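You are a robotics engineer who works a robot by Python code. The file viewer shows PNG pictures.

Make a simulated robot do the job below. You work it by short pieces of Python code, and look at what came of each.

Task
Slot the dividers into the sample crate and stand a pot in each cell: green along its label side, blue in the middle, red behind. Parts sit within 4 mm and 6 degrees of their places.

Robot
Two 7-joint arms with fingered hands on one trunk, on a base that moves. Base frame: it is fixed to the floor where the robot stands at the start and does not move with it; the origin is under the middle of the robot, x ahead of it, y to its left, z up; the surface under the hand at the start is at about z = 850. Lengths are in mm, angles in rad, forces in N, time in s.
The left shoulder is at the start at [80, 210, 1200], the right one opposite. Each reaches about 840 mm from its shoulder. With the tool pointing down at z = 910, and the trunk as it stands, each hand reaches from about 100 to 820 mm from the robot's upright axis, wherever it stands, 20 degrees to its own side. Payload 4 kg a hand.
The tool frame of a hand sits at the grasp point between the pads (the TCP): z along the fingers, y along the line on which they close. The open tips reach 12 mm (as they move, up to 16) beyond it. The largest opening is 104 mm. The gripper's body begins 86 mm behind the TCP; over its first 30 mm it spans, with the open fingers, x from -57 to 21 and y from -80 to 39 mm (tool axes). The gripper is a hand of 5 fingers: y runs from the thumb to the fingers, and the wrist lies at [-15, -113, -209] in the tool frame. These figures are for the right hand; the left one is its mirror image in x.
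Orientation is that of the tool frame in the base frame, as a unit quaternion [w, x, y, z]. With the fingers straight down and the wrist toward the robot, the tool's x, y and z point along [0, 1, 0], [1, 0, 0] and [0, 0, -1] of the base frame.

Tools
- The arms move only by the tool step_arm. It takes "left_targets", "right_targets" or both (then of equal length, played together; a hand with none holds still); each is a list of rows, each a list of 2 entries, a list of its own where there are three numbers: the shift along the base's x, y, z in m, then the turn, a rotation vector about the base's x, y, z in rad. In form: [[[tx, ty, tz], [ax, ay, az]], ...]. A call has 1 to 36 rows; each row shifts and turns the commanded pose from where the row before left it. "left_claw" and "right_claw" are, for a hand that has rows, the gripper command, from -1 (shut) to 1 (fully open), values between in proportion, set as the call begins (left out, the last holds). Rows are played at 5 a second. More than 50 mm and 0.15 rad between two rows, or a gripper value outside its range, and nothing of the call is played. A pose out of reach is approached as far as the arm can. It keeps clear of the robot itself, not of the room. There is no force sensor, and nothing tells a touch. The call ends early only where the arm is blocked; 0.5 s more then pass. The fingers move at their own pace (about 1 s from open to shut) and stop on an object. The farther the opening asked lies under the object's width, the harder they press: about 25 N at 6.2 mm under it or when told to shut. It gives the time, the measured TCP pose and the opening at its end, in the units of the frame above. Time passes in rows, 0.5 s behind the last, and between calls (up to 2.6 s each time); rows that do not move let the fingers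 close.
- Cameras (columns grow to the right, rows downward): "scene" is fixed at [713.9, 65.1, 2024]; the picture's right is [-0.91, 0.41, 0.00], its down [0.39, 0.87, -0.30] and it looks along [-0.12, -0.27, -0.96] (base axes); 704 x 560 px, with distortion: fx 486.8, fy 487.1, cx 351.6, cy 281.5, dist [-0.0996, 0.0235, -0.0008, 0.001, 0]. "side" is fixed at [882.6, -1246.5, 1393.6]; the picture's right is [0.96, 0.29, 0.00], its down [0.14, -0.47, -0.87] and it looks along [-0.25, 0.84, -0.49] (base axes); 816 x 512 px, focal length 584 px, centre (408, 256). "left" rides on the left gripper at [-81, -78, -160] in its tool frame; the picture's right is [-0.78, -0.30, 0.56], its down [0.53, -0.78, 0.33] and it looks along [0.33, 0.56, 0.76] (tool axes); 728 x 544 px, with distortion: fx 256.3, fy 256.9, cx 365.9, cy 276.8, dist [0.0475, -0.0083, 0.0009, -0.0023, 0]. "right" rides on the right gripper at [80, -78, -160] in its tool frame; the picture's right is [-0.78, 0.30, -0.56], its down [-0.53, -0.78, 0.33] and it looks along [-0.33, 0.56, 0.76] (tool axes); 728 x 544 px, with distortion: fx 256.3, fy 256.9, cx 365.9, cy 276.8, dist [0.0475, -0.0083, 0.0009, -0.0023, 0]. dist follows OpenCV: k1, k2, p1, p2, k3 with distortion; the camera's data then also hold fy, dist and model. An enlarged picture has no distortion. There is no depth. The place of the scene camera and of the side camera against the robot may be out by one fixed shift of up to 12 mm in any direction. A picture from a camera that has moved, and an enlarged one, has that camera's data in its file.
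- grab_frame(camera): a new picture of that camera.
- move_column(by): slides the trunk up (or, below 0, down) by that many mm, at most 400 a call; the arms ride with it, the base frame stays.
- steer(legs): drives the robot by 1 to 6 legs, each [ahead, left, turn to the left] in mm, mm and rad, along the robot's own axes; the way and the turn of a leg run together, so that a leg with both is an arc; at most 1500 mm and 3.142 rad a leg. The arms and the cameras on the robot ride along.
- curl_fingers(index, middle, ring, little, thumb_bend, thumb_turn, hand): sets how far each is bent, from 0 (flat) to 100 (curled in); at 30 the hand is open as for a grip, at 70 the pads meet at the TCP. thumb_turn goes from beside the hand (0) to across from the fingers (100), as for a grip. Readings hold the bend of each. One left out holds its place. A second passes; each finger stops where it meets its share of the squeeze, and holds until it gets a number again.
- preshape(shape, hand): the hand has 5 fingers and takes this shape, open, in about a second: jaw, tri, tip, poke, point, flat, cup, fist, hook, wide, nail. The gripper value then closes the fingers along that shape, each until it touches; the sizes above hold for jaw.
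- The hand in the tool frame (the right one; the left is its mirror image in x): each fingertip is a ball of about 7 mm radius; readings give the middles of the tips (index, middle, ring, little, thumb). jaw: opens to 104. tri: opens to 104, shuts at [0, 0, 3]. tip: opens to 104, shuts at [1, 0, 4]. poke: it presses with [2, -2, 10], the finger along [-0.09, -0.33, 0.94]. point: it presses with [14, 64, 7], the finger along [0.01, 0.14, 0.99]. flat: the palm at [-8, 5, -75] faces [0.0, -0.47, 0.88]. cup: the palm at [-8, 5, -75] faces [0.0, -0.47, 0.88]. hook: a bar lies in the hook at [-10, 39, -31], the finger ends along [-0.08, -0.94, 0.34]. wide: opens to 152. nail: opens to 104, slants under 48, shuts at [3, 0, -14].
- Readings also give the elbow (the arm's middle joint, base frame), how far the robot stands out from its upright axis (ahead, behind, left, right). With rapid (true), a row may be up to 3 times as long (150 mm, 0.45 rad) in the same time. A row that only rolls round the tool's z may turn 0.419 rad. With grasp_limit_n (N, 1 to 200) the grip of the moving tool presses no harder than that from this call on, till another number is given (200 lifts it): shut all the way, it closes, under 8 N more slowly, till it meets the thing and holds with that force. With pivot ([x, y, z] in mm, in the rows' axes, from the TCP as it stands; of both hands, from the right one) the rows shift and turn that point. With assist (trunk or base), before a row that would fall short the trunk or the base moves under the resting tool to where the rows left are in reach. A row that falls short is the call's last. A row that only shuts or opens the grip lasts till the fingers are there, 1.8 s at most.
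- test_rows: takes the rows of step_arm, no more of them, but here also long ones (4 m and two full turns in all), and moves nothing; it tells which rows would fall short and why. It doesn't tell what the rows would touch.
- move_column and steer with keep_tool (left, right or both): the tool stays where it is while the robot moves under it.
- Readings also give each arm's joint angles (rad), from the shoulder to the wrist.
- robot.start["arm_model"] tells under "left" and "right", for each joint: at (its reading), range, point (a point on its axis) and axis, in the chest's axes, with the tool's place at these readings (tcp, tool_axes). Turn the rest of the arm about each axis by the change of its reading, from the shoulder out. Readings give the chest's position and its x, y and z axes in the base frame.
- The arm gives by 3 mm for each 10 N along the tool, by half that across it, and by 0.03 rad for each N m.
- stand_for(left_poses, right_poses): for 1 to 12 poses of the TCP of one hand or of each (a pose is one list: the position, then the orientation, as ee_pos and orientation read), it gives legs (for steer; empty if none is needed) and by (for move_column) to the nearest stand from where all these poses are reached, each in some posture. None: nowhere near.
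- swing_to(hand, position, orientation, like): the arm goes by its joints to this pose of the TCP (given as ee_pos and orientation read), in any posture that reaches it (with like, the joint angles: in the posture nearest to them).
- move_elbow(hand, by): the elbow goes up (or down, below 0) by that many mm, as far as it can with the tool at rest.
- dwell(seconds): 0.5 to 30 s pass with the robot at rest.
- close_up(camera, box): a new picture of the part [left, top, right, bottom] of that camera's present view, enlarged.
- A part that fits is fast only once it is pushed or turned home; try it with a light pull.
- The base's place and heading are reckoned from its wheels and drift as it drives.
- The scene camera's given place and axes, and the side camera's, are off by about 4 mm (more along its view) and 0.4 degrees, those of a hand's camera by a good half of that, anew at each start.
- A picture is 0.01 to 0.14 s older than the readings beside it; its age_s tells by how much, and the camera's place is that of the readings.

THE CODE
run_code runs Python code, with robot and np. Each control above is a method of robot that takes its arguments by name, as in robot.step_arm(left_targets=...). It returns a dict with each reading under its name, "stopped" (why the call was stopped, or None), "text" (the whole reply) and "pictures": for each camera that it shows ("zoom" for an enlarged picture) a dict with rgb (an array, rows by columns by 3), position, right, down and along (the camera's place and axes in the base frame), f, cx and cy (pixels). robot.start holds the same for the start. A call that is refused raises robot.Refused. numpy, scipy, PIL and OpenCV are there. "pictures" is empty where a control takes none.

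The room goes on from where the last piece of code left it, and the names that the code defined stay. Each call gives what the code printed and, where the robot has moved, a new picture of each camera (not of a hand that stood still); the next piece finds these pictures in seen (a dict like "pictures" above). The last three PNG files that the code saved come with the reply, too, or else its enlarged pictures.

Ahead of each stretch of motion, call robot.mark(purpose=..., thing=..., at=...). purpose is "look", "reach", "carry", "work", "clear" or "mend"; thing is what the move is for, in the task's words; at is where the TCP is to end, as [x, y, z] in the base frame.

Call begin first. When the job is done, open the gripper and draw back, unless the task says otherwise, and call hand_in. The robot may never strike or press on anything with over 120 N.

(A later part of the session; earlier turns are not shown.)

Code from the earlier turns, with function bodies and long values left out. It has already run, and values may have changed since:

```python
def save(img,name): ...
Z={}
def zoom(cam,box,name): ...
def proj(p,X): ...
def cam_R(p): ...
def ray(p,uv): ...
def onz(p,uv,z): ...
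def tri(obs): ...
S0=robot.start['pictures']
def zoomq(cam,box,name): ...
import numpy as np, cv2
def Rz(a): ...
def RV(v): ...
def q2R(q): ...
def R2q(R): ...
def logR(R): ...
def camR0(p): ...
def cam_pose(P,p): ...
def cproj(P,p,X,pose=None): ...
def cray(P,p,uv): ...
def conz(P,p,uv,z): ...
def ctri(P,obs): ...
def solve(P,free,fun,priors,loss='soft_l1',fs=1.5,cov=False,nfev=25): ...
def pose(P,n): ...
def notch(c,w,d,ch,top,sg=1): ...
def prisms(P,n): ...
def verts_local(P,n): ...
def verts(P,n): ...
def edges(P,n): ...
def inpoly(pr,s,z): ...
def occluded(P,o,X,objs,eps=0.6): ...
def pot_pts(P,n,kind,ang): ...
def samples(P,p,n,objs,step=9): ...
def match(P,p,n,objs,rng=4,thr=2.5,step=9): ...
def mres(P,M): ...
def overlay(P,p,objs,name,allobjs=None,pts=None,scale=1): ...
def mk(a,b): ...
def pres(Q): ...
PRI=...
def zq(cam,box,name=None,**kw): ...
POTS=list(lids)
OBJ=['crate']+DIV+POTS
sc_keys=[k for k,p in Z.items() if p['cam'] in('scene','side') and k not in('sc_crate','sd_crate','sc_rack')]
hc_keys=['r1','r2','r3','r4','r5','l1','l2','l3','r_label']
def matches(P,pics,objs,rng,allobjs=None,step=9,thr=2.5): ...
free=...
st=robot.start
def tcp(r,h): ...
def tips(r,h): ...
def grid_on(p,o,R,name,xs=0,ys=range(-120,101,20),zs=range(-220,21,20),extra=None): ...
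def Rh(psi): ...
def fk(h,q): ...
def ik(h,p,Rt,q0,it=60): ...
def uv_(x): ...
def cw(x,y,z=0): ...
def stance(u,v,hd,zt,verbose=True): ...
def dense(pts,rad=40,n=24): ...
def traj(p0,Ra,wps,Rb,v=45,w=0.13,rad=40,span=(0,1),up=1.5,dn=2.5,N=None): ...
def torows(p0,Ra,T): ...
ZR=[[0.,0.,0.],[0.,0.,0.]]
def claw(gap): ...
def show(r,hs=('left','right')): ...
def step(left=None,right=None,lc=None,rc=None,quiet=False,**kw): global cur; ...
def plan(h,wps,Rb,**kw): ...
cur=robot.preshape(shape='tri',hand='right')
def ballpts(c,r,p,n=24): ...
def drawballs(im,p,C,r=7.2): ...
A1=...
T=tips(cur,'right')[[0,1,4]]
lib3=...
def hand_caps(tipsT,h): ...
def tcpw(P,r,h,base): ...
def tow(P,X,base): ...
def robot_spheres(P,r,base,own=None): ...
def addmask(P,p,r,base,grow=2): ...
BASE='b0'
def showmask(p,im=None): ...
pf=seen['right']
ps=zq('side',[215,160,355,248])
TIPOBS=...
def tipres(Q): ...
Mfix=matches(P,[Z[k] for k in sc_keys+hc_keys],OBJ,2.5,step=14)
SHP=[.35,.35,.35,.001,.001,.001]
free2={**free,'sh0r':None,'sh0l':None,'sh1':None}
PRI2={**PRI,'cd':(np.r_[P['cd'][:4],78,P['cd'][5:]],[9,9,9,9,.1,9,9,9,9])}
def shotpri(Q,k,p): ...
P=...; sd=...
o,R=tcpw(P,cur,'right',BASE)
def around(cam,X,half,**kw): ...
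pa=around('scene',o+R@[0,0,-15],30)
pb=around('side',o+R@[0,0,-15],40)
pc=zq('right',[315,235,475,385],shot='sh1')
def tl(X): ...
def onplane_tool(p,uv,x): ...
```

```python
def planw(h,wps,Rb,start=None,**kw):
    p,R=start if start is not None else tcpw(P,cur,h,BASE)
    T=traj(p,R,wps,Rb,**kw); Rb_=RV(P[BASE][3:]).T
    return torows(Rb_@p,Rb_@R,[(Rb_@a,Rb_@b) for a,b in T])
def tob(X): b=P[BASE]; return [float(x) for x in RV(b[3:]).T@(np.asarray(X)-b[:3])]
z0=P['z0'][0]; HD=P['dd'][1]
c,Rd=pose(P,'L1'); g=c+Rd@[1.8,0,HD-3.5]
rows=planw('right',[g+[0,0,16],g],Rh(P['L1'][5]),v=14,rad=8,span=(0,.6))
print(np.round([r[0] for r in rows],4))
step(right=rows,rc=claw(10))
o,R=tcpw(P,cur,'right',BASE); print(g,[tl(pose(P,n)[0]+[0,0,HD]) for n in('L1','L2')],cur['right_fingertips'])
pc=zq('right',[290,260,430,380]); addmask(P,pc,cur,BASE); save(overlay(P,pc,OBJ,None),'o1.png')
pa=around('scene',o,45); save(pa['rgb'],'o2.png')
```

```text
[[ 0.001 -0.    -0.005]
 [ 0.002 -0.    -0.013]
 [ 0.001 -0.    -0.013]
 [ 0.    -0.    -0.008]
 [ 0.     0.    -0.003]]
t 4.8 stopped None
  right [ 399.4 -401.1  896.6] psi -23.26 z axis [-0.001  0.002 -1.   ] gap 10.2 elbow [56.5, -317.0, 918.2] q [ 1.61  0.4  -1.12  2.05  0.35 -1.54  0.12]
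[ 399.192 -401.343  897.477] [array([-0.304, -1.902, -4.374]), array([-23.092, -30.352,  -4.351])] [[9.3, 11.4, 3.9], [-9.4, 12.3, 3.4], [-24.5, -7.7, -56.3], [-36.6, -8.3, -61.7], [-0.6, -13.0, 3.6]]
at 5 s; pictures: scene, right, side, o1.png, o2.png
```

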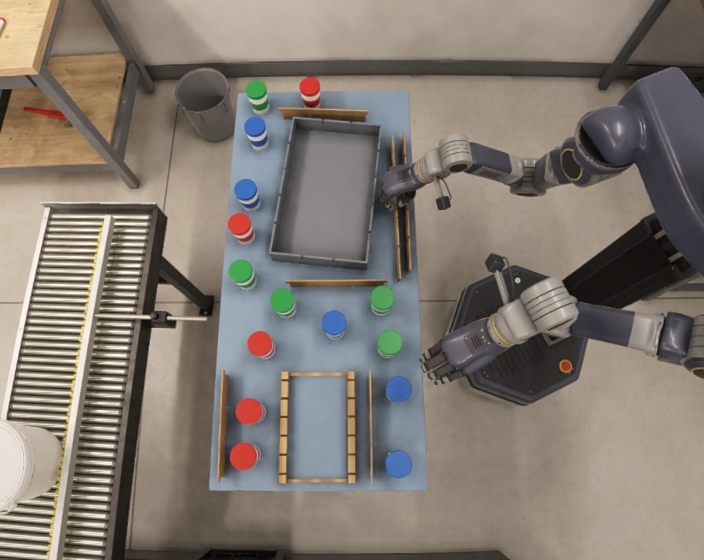

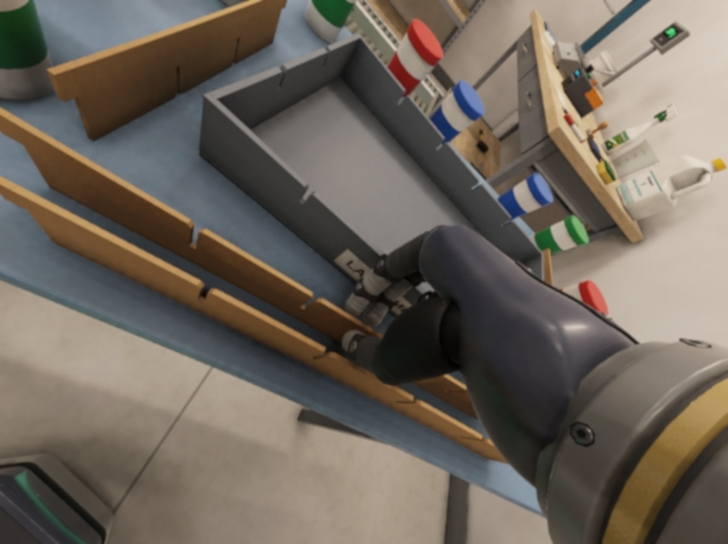

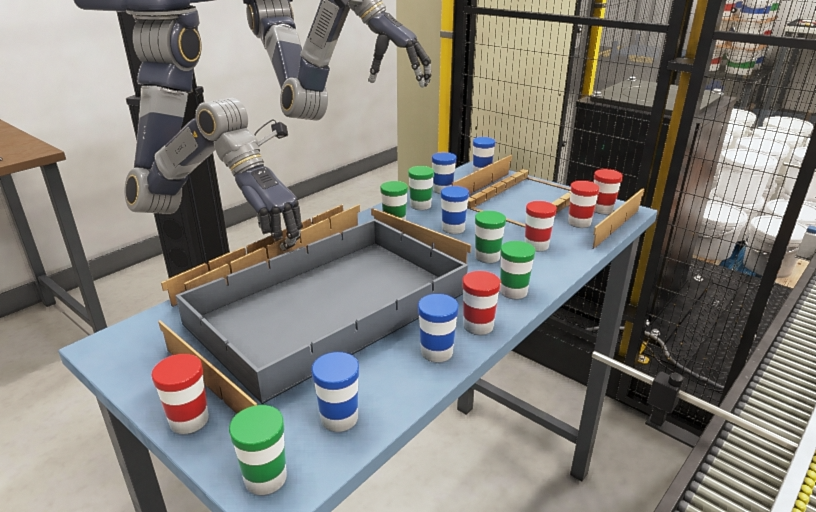

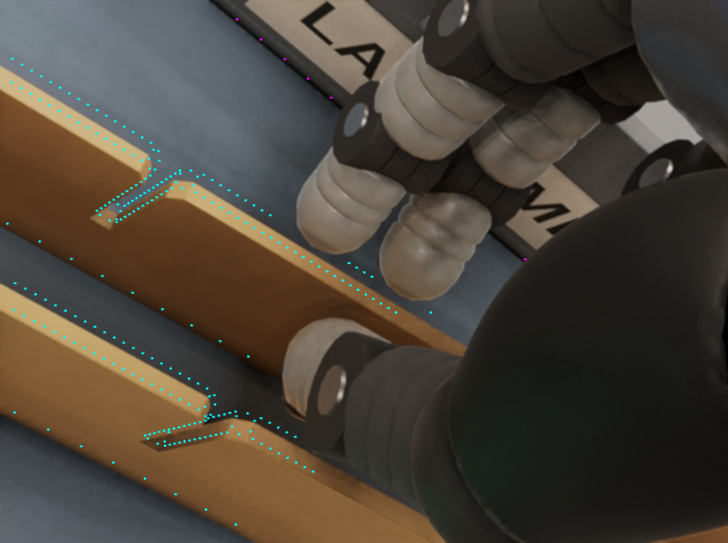

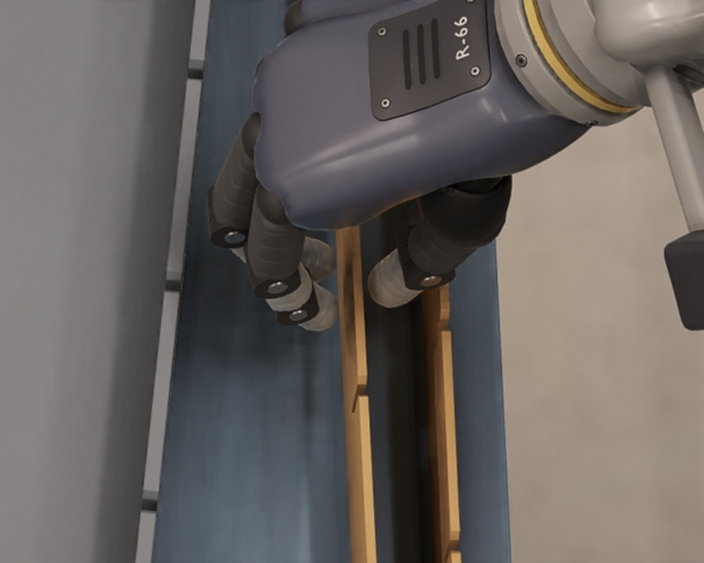

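```python
NS=[1]; SHOTS=[]
def ref(cam):
    p=dict(S0[cam]); p.pop('_R',None); p.pop('_g',None); p['cam']=cam
    if cam in('left','right'):
        o0,Ra=tcp(st,cam); o1,Rb=tcp(cur,cam); D=Rb@Ra.T
        p['position']=o1+D@(np.array(p['position'])-o0)
        for k in('right','down','along'): p[k]=D@np.array(p[k])
        p['base']=BASE
    return p
def around(cam,X,half,**kw):
    rf=ref(cam); u=cproj(P,rf,X)[0]; Hh,W=rf['rgb'].shape[:2]; hw=half; hh=half*Hh/W
    cx=np.clip(u[0],hw,W-hw); cy=np.clip(u[1],hh,Hh-hh)
    if cam in('left','right'): kw['base']=BASE
    return addmask(P,zq(cam,[cx-hw,cy-hh,cx+hw,cy+hh],**kw),cur,BASE)
def handpics(h,boxes=None):
    NS[0]+=1; k='sh%d'%NS[0]; P[k]=np.zeros(6)
    if boxes is None: boxes=[[0,0,340,254],[260,20,600,274],[0,200,340,454],[240,260,580,514]]
    if h=='left': boxes=[[728-b[2],b[1],728-b[0],b[3]] for b in boxes]
    pics=[addmask(P,zq(h,b,shot=k,base=BASE),cur,BASE) for b in boxes]
    return k,pics
def fit(pics,free,objs,rngs=(12,6,3),pri={},step=10,verbose=True):
    global P
    for rng in rngs:
        M=matches(P,pics,objs,rng,step=step)
        P,r,sd=solve(P,free,lambda Q:mres(Q,M),pri,fs=max(.5,rng/8),nfev=4)
    if verbose:
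        s={}
        for m in M:
            e=np.abs(mres(P,[m])); a=s.setdefault((m['n'] if m['n'] in free or m['n']=='crate' else 'other',m['p']['cam']),[0,0]); a[0]+=(e<1).sum(); a[1]+=m['tot']
        print('inliers',{k[0]+'/'+k[1]:'%d/%d'%tuple(v) for k,v in s.items()})
    return M,sd
TRUE={}
def shot(h,skip=(),boxes=None,rngs=(14,7,3)):
    """where the hand really is, from its camera's view of the standing things"""
    k,pics=handpics(h,boxes)
    fit(pics,{k:None},[n for n in OBJ if n not in skip],rngs,{k:(0,[5,5,5,.02,.02,.02])},step=14)
    p=pics[0]; o1,R1=cam_pose(P,p); o0,R0_=cam_pose(P,{a:b for a,b in p.items() if a!='shot'}); D=R1.T@R0_
    a,b=tcpw(P,cur,h,BASE); TRUE[h]=(o1+D@(a-o0),D@b,cur['clock'])
    SHOTS.append(dict(h=h,base=BASE,p={a:b for a,b in p.items() if a not in('rgb','_g','mask','shot')}|{'rgb':np.zeros((1,1,3))},o=o1,R=R1))
    print('shot',k,'true-read',TRUE[h][0]-a,logR(D))
    return pics
def setpose(n,c,R):
    yaw=np.arctan2(R[1,0],R[0,0]); 
    for _ in range(5): v=logR(Rz(-yaw)@R); yaw+=v[2]
    P[n]=np.r_[c-[0,0,P['z0'][0]],v[0],v[1],yaw]
def ends(n):
    c,R=pose(P,n); a=P['ld' if n[0]=='L' else 'sd'][0]; return c+R@[0,-a,HD],c+R@[0,a,HD]
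def divpics(n):
    c,R=pose(P,n); ys=(-150,0,150) if n[0]=='L' else (-75,75)
    return [around('scene',c+R@[0,y,25],52) for y in ys]+[around('side',c+R@[0,y,25],68) for y in ys]
def mosaic(pics,objs,name,cols=2,sc=1):
    ims=[overlay(P,p,objs,None,OBJ) for p in pics]; Hh=max(i.shape[0] for i in ims); W=max(i.shape[1] for i in ims)
    ims=[np.pad(i,((0,Hh-i.shape[0]),(0,W-i.shape[1]),(0,0))) for i in ims]
    while len(ims)%cols: ims.append(ims[0]*0)
    im=np.vstack([np.hstack(ims[i:i+cols]) for i in range(0,len(ims),cols)])
    save(im if sc==1 else cv2.resize(im,None,fx=sc,fy=sc,interpolation=cv2.INTER_AREA),name)
START={n:P[n].copy() for n in OBJ}
step(right=[ZR],rc=-1); print(cur['right_fingertips'])
hp=shot('right',skip=['L1']); fp=divpics('L1')
fit(hp+fp,{'L1':None},['L1']); print(P['L1']-START['L1'])
mosaic([hp[2],hp[3],fp[0],fp[2]],['L1','L2'],'o1.png')
```

```text
t 6.0 stopped None
  right [ 399.3 -401.4  896.7] psi -23.26 z axis [-0.001  0.002 -1.   ] gap 0.3 elbow [56.6, -317.1, 920.6] q [ 1.61  0.4  -1.12  2.05  0.35 -1.54  0.12]
[[8.4, 5.4, 3.6], [-8.5, 7.6, 4.2], [-25.1, -7.9, -59.0], [-35.4, -8.3, -64.2], [-0.3, -6.4, 1.7]]
inliers {'crate/right': '383/450', 'other/right': '676/754'}
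shot sh2 true-read [ 0.851 -0.959 -0.635] [ 0.    -0.001  0.001]
inliers {'L1/right': '375/414', 'L1/scene': '239/261', 'L1/side': '467/508'}
[-1.922  0.217  0.726 -0.003  0.073  0.013]
at 6 s; pictures: scene, right, side, o1.png
```

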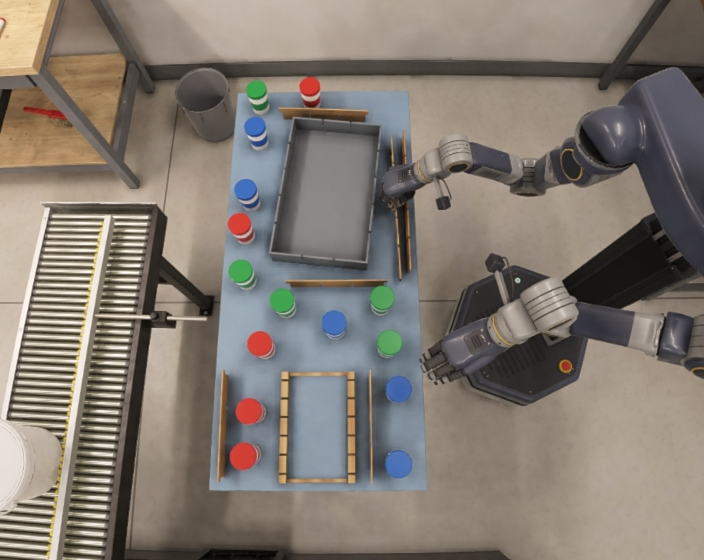

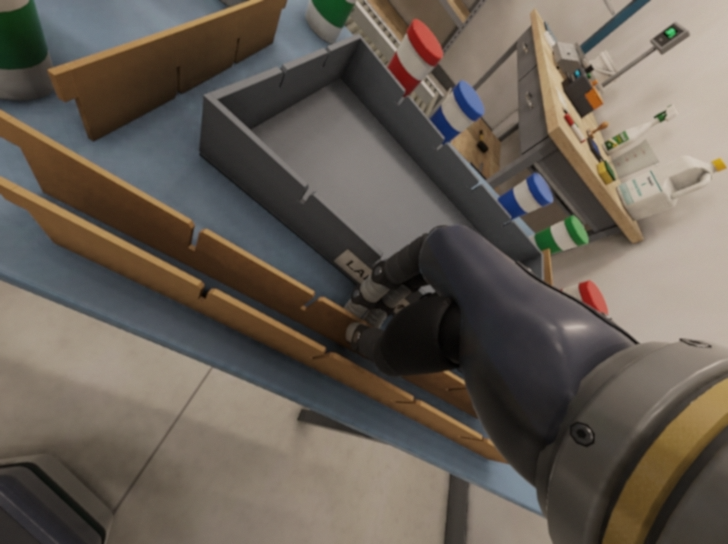

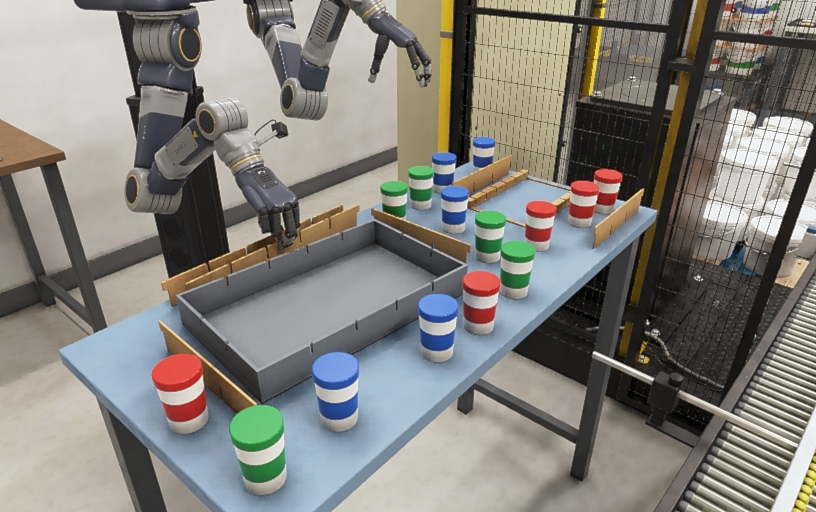

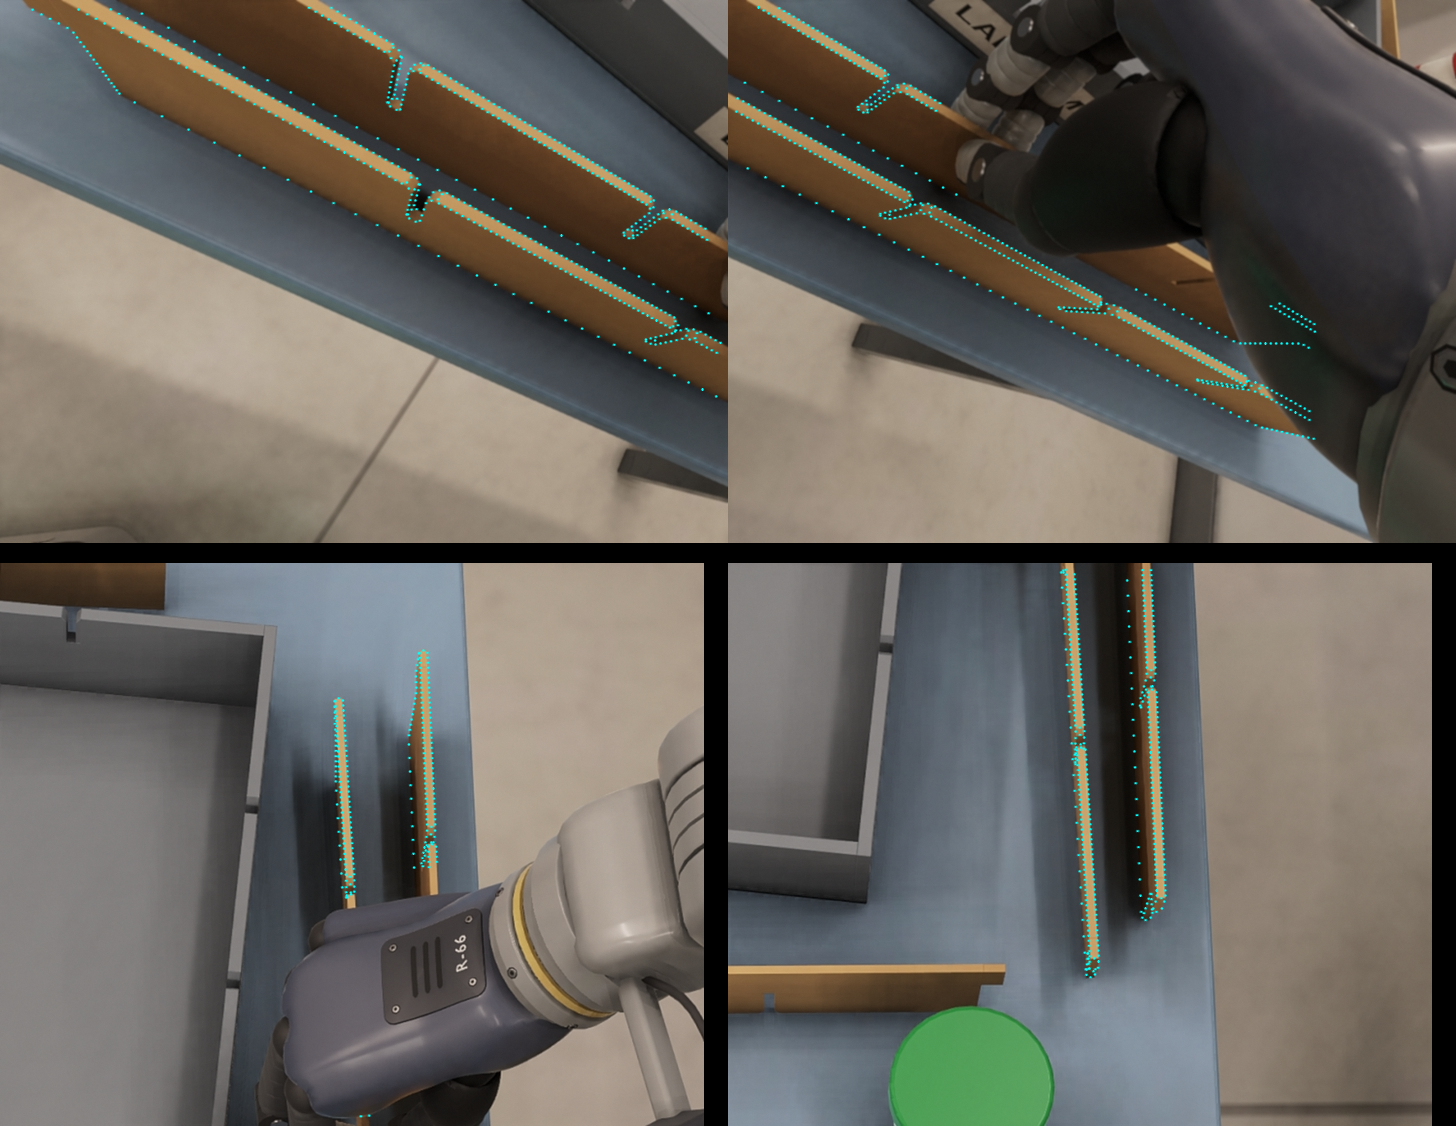

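```python
HOLD={}
def true_tcp(h):
    if h in TRUE and TRUE[h][2]==cur['clock']: return TRUE[h][:2]
    return tcpw(P,cur,h,BASE)
def attach(h,n):
    a,Ra=true_tcp(h); c,R=pose(P,n); HOLD[h]=(n,Ra.T@(c-a),Ra.T@R); print('in hand',HOLD[h][1],'top',HOLD[h][1]+HOLD[h][2]@[0,0,HD if n[0] in 'LS' else P['pd'][4]],'up',HOLD[h][2][:,2])
def predict(h):
    n,t,Rr=HOLD[h]; a,Ra=true_tcp(h); setpose(n,a+Ra@t,Ra@Rr)
def tcp_for(h,c,R):
    n,t,Rr=HOLD[h]; Ra=R@Rr.T; return c-Ra@t,Ra
def incrate(n):
    c,R=pose(P,n); o,Rc=pose(P,'crate'); return Rc.T@(c-o),Rc.T@R
def report(n):
    c,R=incrate(n); a,b=P['ld' if n[0]=='L' else 'sd']
    print(n,'in crate: centre',c,'| bottom corners',c+R@[0,-b,0],c+R@[0,b,0],'| ear tips under',c+R@[0,-a+4,HD-16],c+R@[0,a-4,HD-16],'| up',R[:,2])
attach('right','L1')
CY=P['crate'][5]
pt,Rt=tcp_for('right',cw(39,0,61.5),Rz(CY))
a,Ra=true_tcp('right')
rows=planw('right',[a+[0,0,84],pt+[0,0,20],pt],Rt,start=(a,Ra),v=32,rad=[(22,30),(30,15)],span=(.25,.85))
print(len(rows),robot.test_rows(right_targets=rows)['text'][:60])
robot.mark(purpose='carry',thing='long divider',at=tob(tcp_for('right',cw(39,0,4.5),Rz(CY))[0]))
step(right=rows)
predict('right')
hp=shot('right',skip=['L1']); predict('right'); fp=divpics('L1')
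fit(hp+fp,{'L1':None},['L1'],rngs=(20,10,5,3)); report('L1'); attach('right','L1')
mosaic([hp[0],fp[3],fp[0],fp[2]],['L1','crate'],'o1.png')
```

```text
in hand [-0.072 -4.876 43.781] top [ 0.222 -1.333 -5.503] up [ 0.006  0.072 -0.997]
12 every row is in reach
right fingertips at the last pose, as 
t 8.9 stopped None
  right [ 572.7 -536.2  958.7] psi -31.04 z axis [ 0.068 -0.031 -0.997] gap 0.0 elbow [185.4, -432.0, 1026.9] q [ 1.07  1.   -0.8   1.26  0.52 -1.28  0.3 ]
inliers {'crate/right': '307/400', 'other/right': '271/309'}
shot sh3 true-read [ 1.148 -0.338 -1.772] [ 0.003  0.002 -0.001]
inliers {'L1/right': '32/396', 'L1/scene': '28/282', 'L1/side': '135/698'}
L1 in crate: centre [39.626 -0.248 60.401] | bottom corners [  42.752 -194.466   62.606] [ 36.5   193.97   58.196] | ear tips under [  42.122 -197.991   96.054] [ 35.746 198.231  91.554] | up [-0.021  0.011  1.   ]
in hand [-1.144 -4.794 44.726] top [-0.115 -2.322 -4.614] up [ 0.021  0.05  -0.999]
at 9 s; pictures: scene, right, side, o1.png
```

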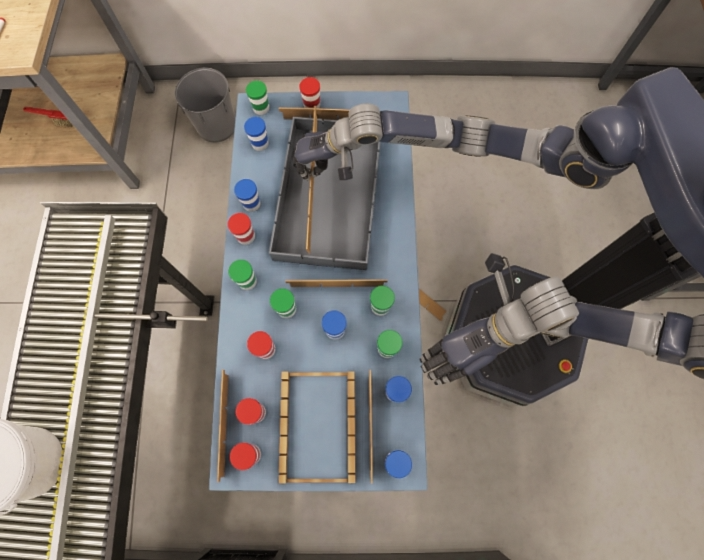

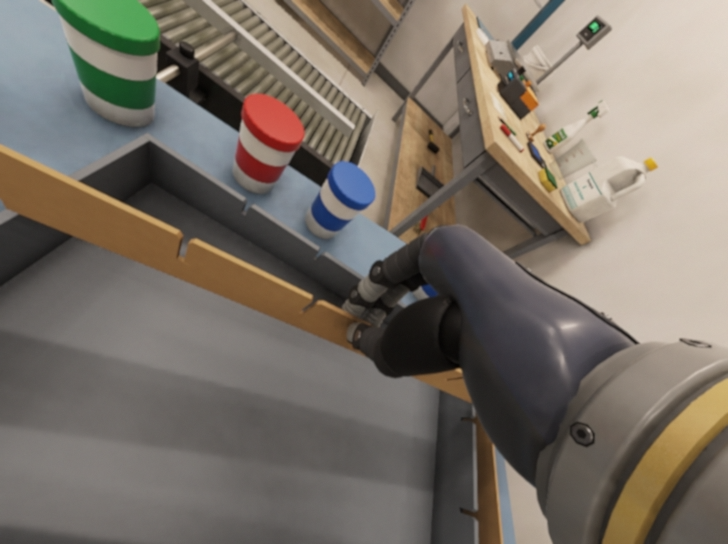

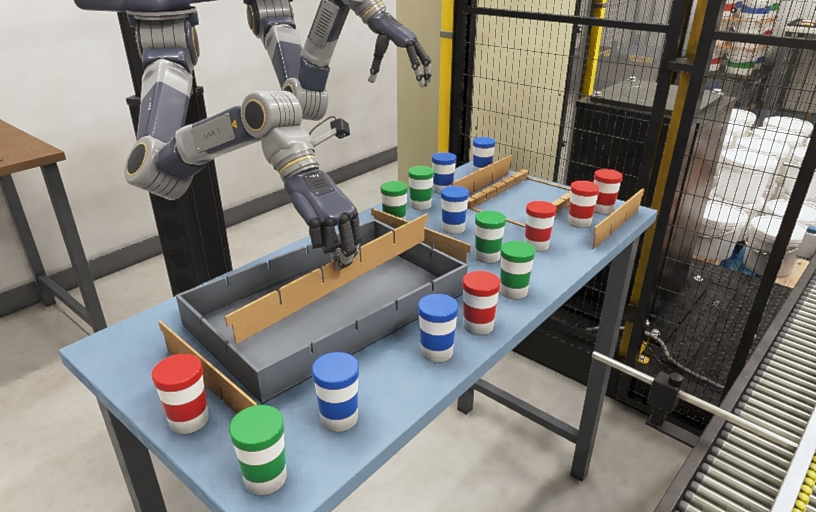

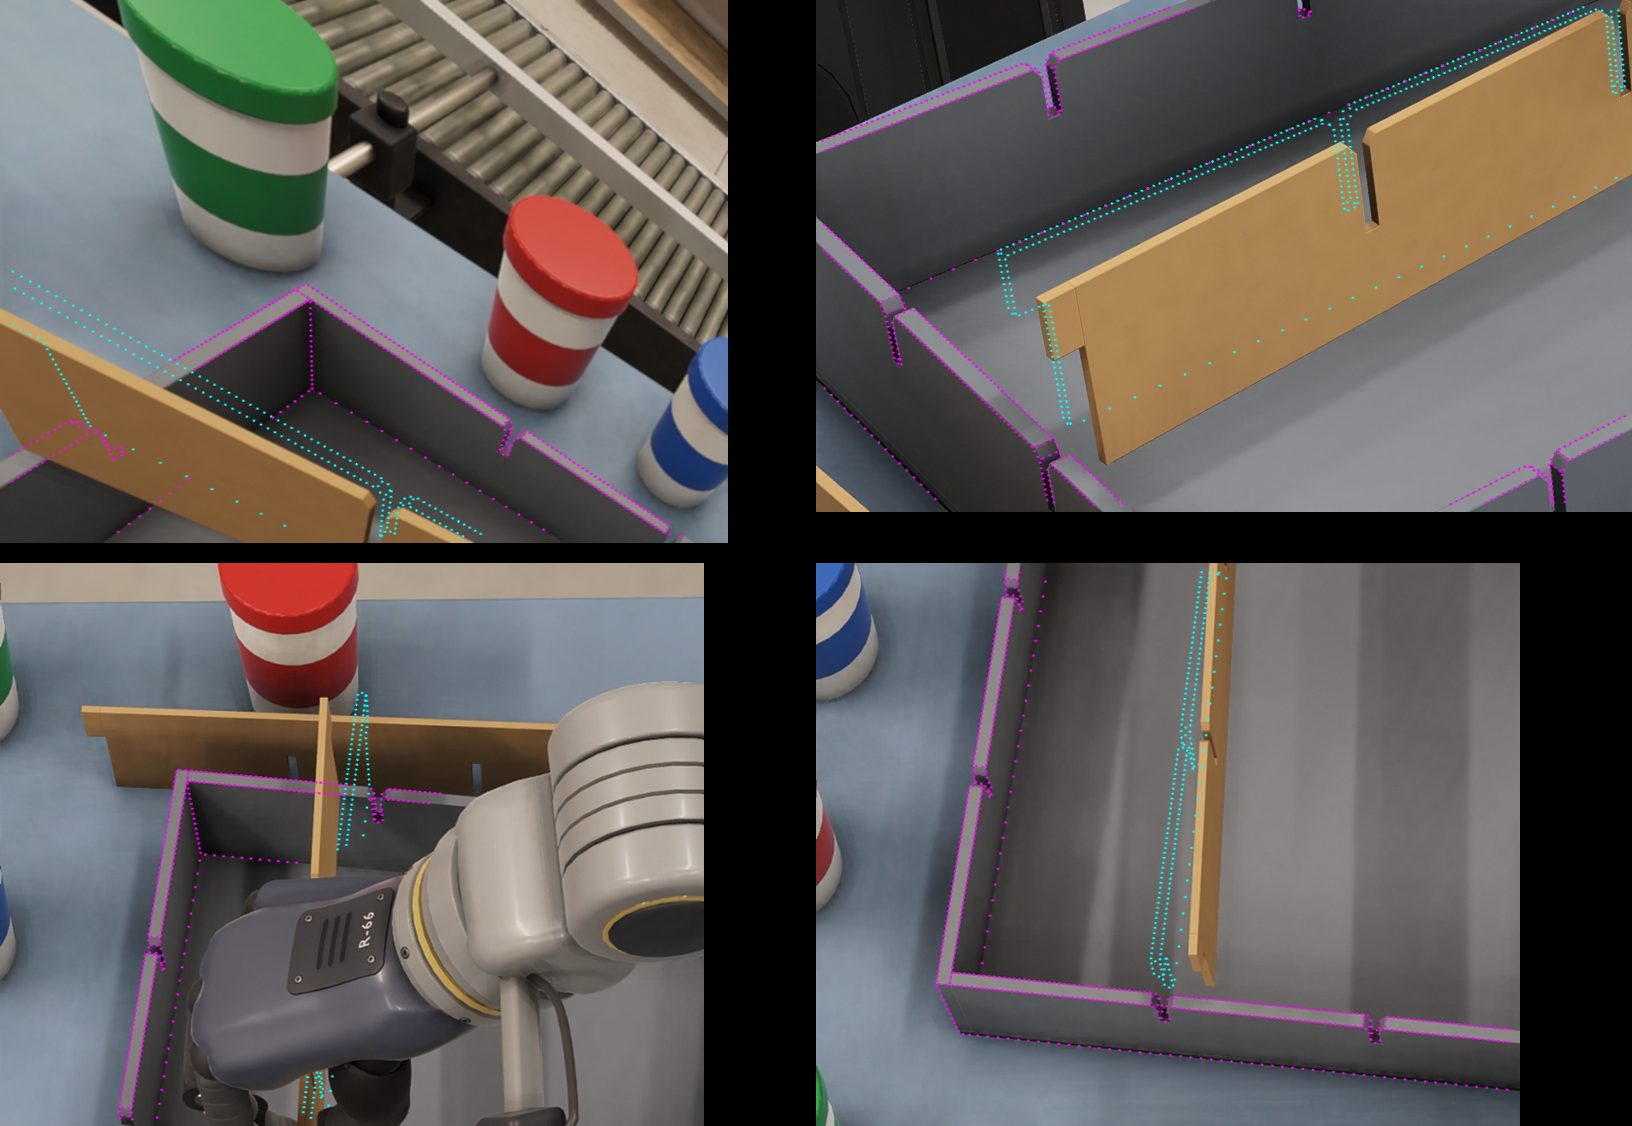

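```python
OBJ.remove('L2')
p1=zq('scene',[390,255,510,350],'fl1'); save(p1['rgb'],'o1.png')
print(conz(P,p1,[(200,230),(320,340)],3))
pl=robot.grab_frame(camera='left')['pictures']['left']; pl['cam']='left'; save(pl['rgb'],'o2.png')
e0=ctri(P,[(fp[0],(324,698-563)),(fp[3],(1040-816,299))]); e1=ctri(P,[(fp[2],(1193-816,953-563)),(ref('side'),(427,215))]); print(e0,e1)
d=e1[0]-e0[0]; P['L1'][5]=np.arctan2(-d[0],d[1]); P['L1'][3]=np.arcsin(d[2]/404); P['L1'][4]=-0.05
c,Rd=pose(P,'L1'); P['L1'][:3]+=(e0[0]+e1[0])/2-(c+Rd@[0,0,HD])
fit(hp+fp,{'L1':None},['L1'],rngs=(20,10,5,3)); report('L1'); attach('right','L1'); print(cur['right_fingertips'])
mosaic([hp[0],fp[3],fp[0],fp[2]],['L1','crate'],'o3.png')
```

```text
[[ 213.046 -330.307    3.   ]
 [ 170.279 -218.611    3.   ]]
(array([ 485.366, -718.358,  958.955]), [0.0, 0.0]) (array([ 658.5  , -354.421,  964.206]), [0.43, 0.43])
inliers {'L1/right': '358/374', 'L1/scene': '222/279', 'L1/side': '544/650'}
L1 in crate: centre [37.968  0.442 61.973] | bottom corners [  54.976 -193.033   58.324] [ 20.961 193.918  65.621] | ear tips under [  56.516 -197.435   91.637] [ 21.819 197.271  99.081] | up [ 0.036 -0.016  0.999]
in hand [-0.456 -6.344 43.047] top [-0.716 -1.069 -6.082] up [-0.005  0.107 -0.994]
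[[10.4, 5.4, 2.7], [-8.3, 6.1, 3.5], [-24.7, -3.7, -66.8], [-37.1, -5.8, -70.8], [-0.3, -6.4, 1.7]]
at 9 s; pictures: o1.png, o2.png, o3.png
```

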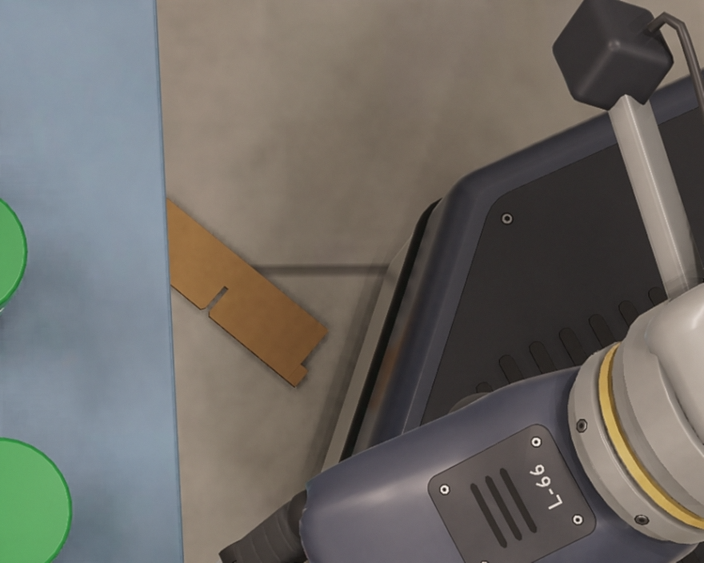

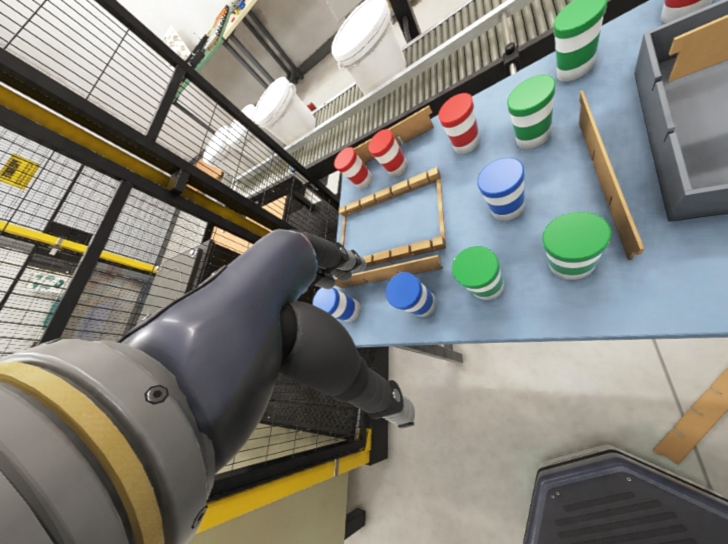

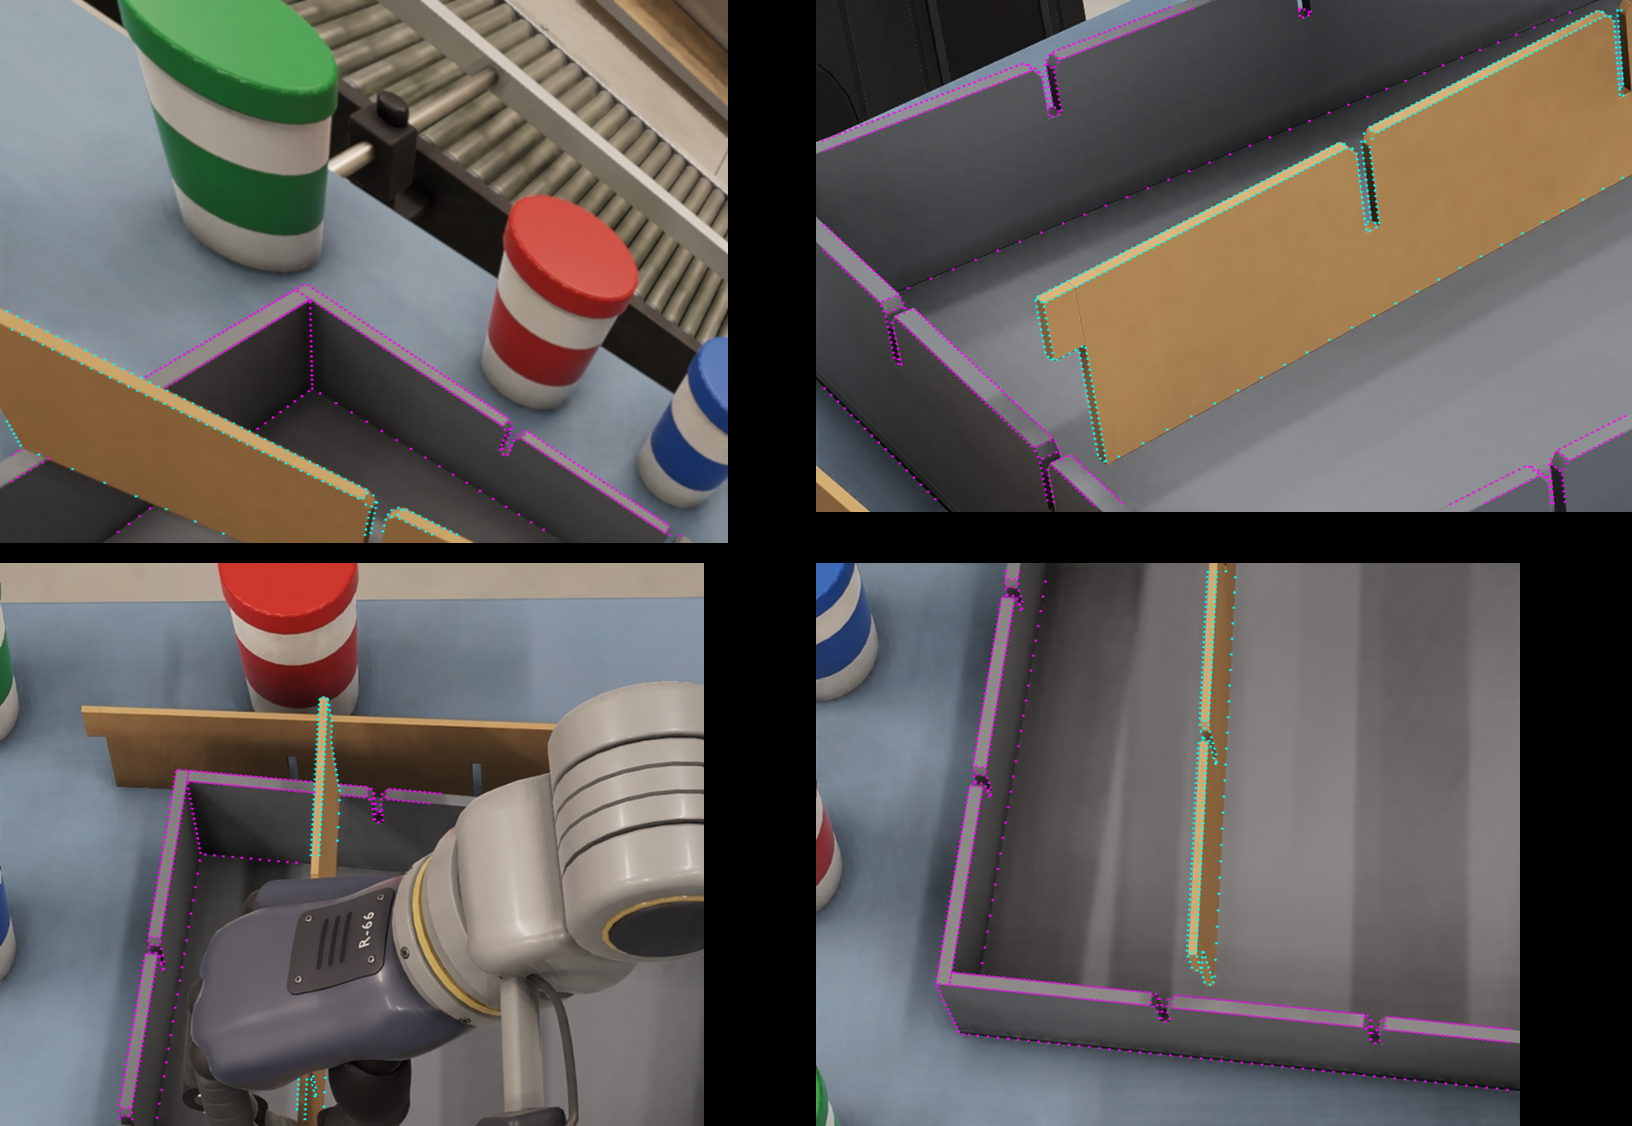

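```python
def move_part(h,targets,v=20,w=0.05,rad=5,**kw):
    """targets: crate-frame places of the part's origin, then its wanted world rotation"""
    *cs,Rw=targets; a,Ra=true_tcp(h); W=[tcp_for(h,cw(*c),Rw) for c in cs]
    rows=planw(h,[x[0] for x in W],W[-1][1],start=(a,Ra),v=v,w=w,rad=rad,**kw)
    return step(**{h:rows})
def measure(h,rngs=(16,8,3),pic=True,doshot=True):
    global hp,fp
    n=HOLD[h][0]; predict(h)
    hp=shot(h,skip=[n]); predict(h); fp=divpics(n)
    fit(hp+fp,{n:None},[n],rngs=rngs); report(n); attach(h,n); print('tips',np.array(cur[h+'_fingertips'])[[0,1,4]].tolist())
    k=len(fp)//2
    if pic: mosaic([fp[k],fp[-1],fp[0],fp[k-1]],[m for m in OBJ if m=='crate' or m[0] in 'LS'],'o1.png')
move_part('right',[(39,0,58),Rz(CY)])
measure('right')
```

```text
t 10.0 stopped None
  right [ 571.7 -536.2  953.2] psi -36.55 z axis [ 0.089 -0.071 -0.993] gap 0.0 elbow [182.3, -431.0, 1022.5] q [ 1.07  0.98 -0.84  1.31  0.4  -1.28  0.44]
inliers {'crate/right': '255/378', 'other/right': '253/306'}
shot sh4 true-read [-0.34  -0.229 -2.054] [0.002 0.    0.   ]
inliers {'L1/right': '16/364', 'L1/scene': '15/276', 'L1/side': '30/696'}
L1 in crate: centre [38.137 -1.117 56.056] | bottom corners [  34.684 -195.342   55.845] [ 41.591 193.108  56.267] | ear tips under [  33.384 -199.25    89.23 ] [ 40.43  196.986  89.661] | up [-0.037 -0.     0.999]
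in hand [-0.359 -5.767 43.152] top [-0.705 -1.993 -6.115] up [-0.007  0.076 -0.997]
tips [[8.6, 7.2, 4.1], [-8.7, 4.9, 2.5], [0.9, -6.5, 2.5]]
at 10 s; pictures: scene, right, side, o1.png
```

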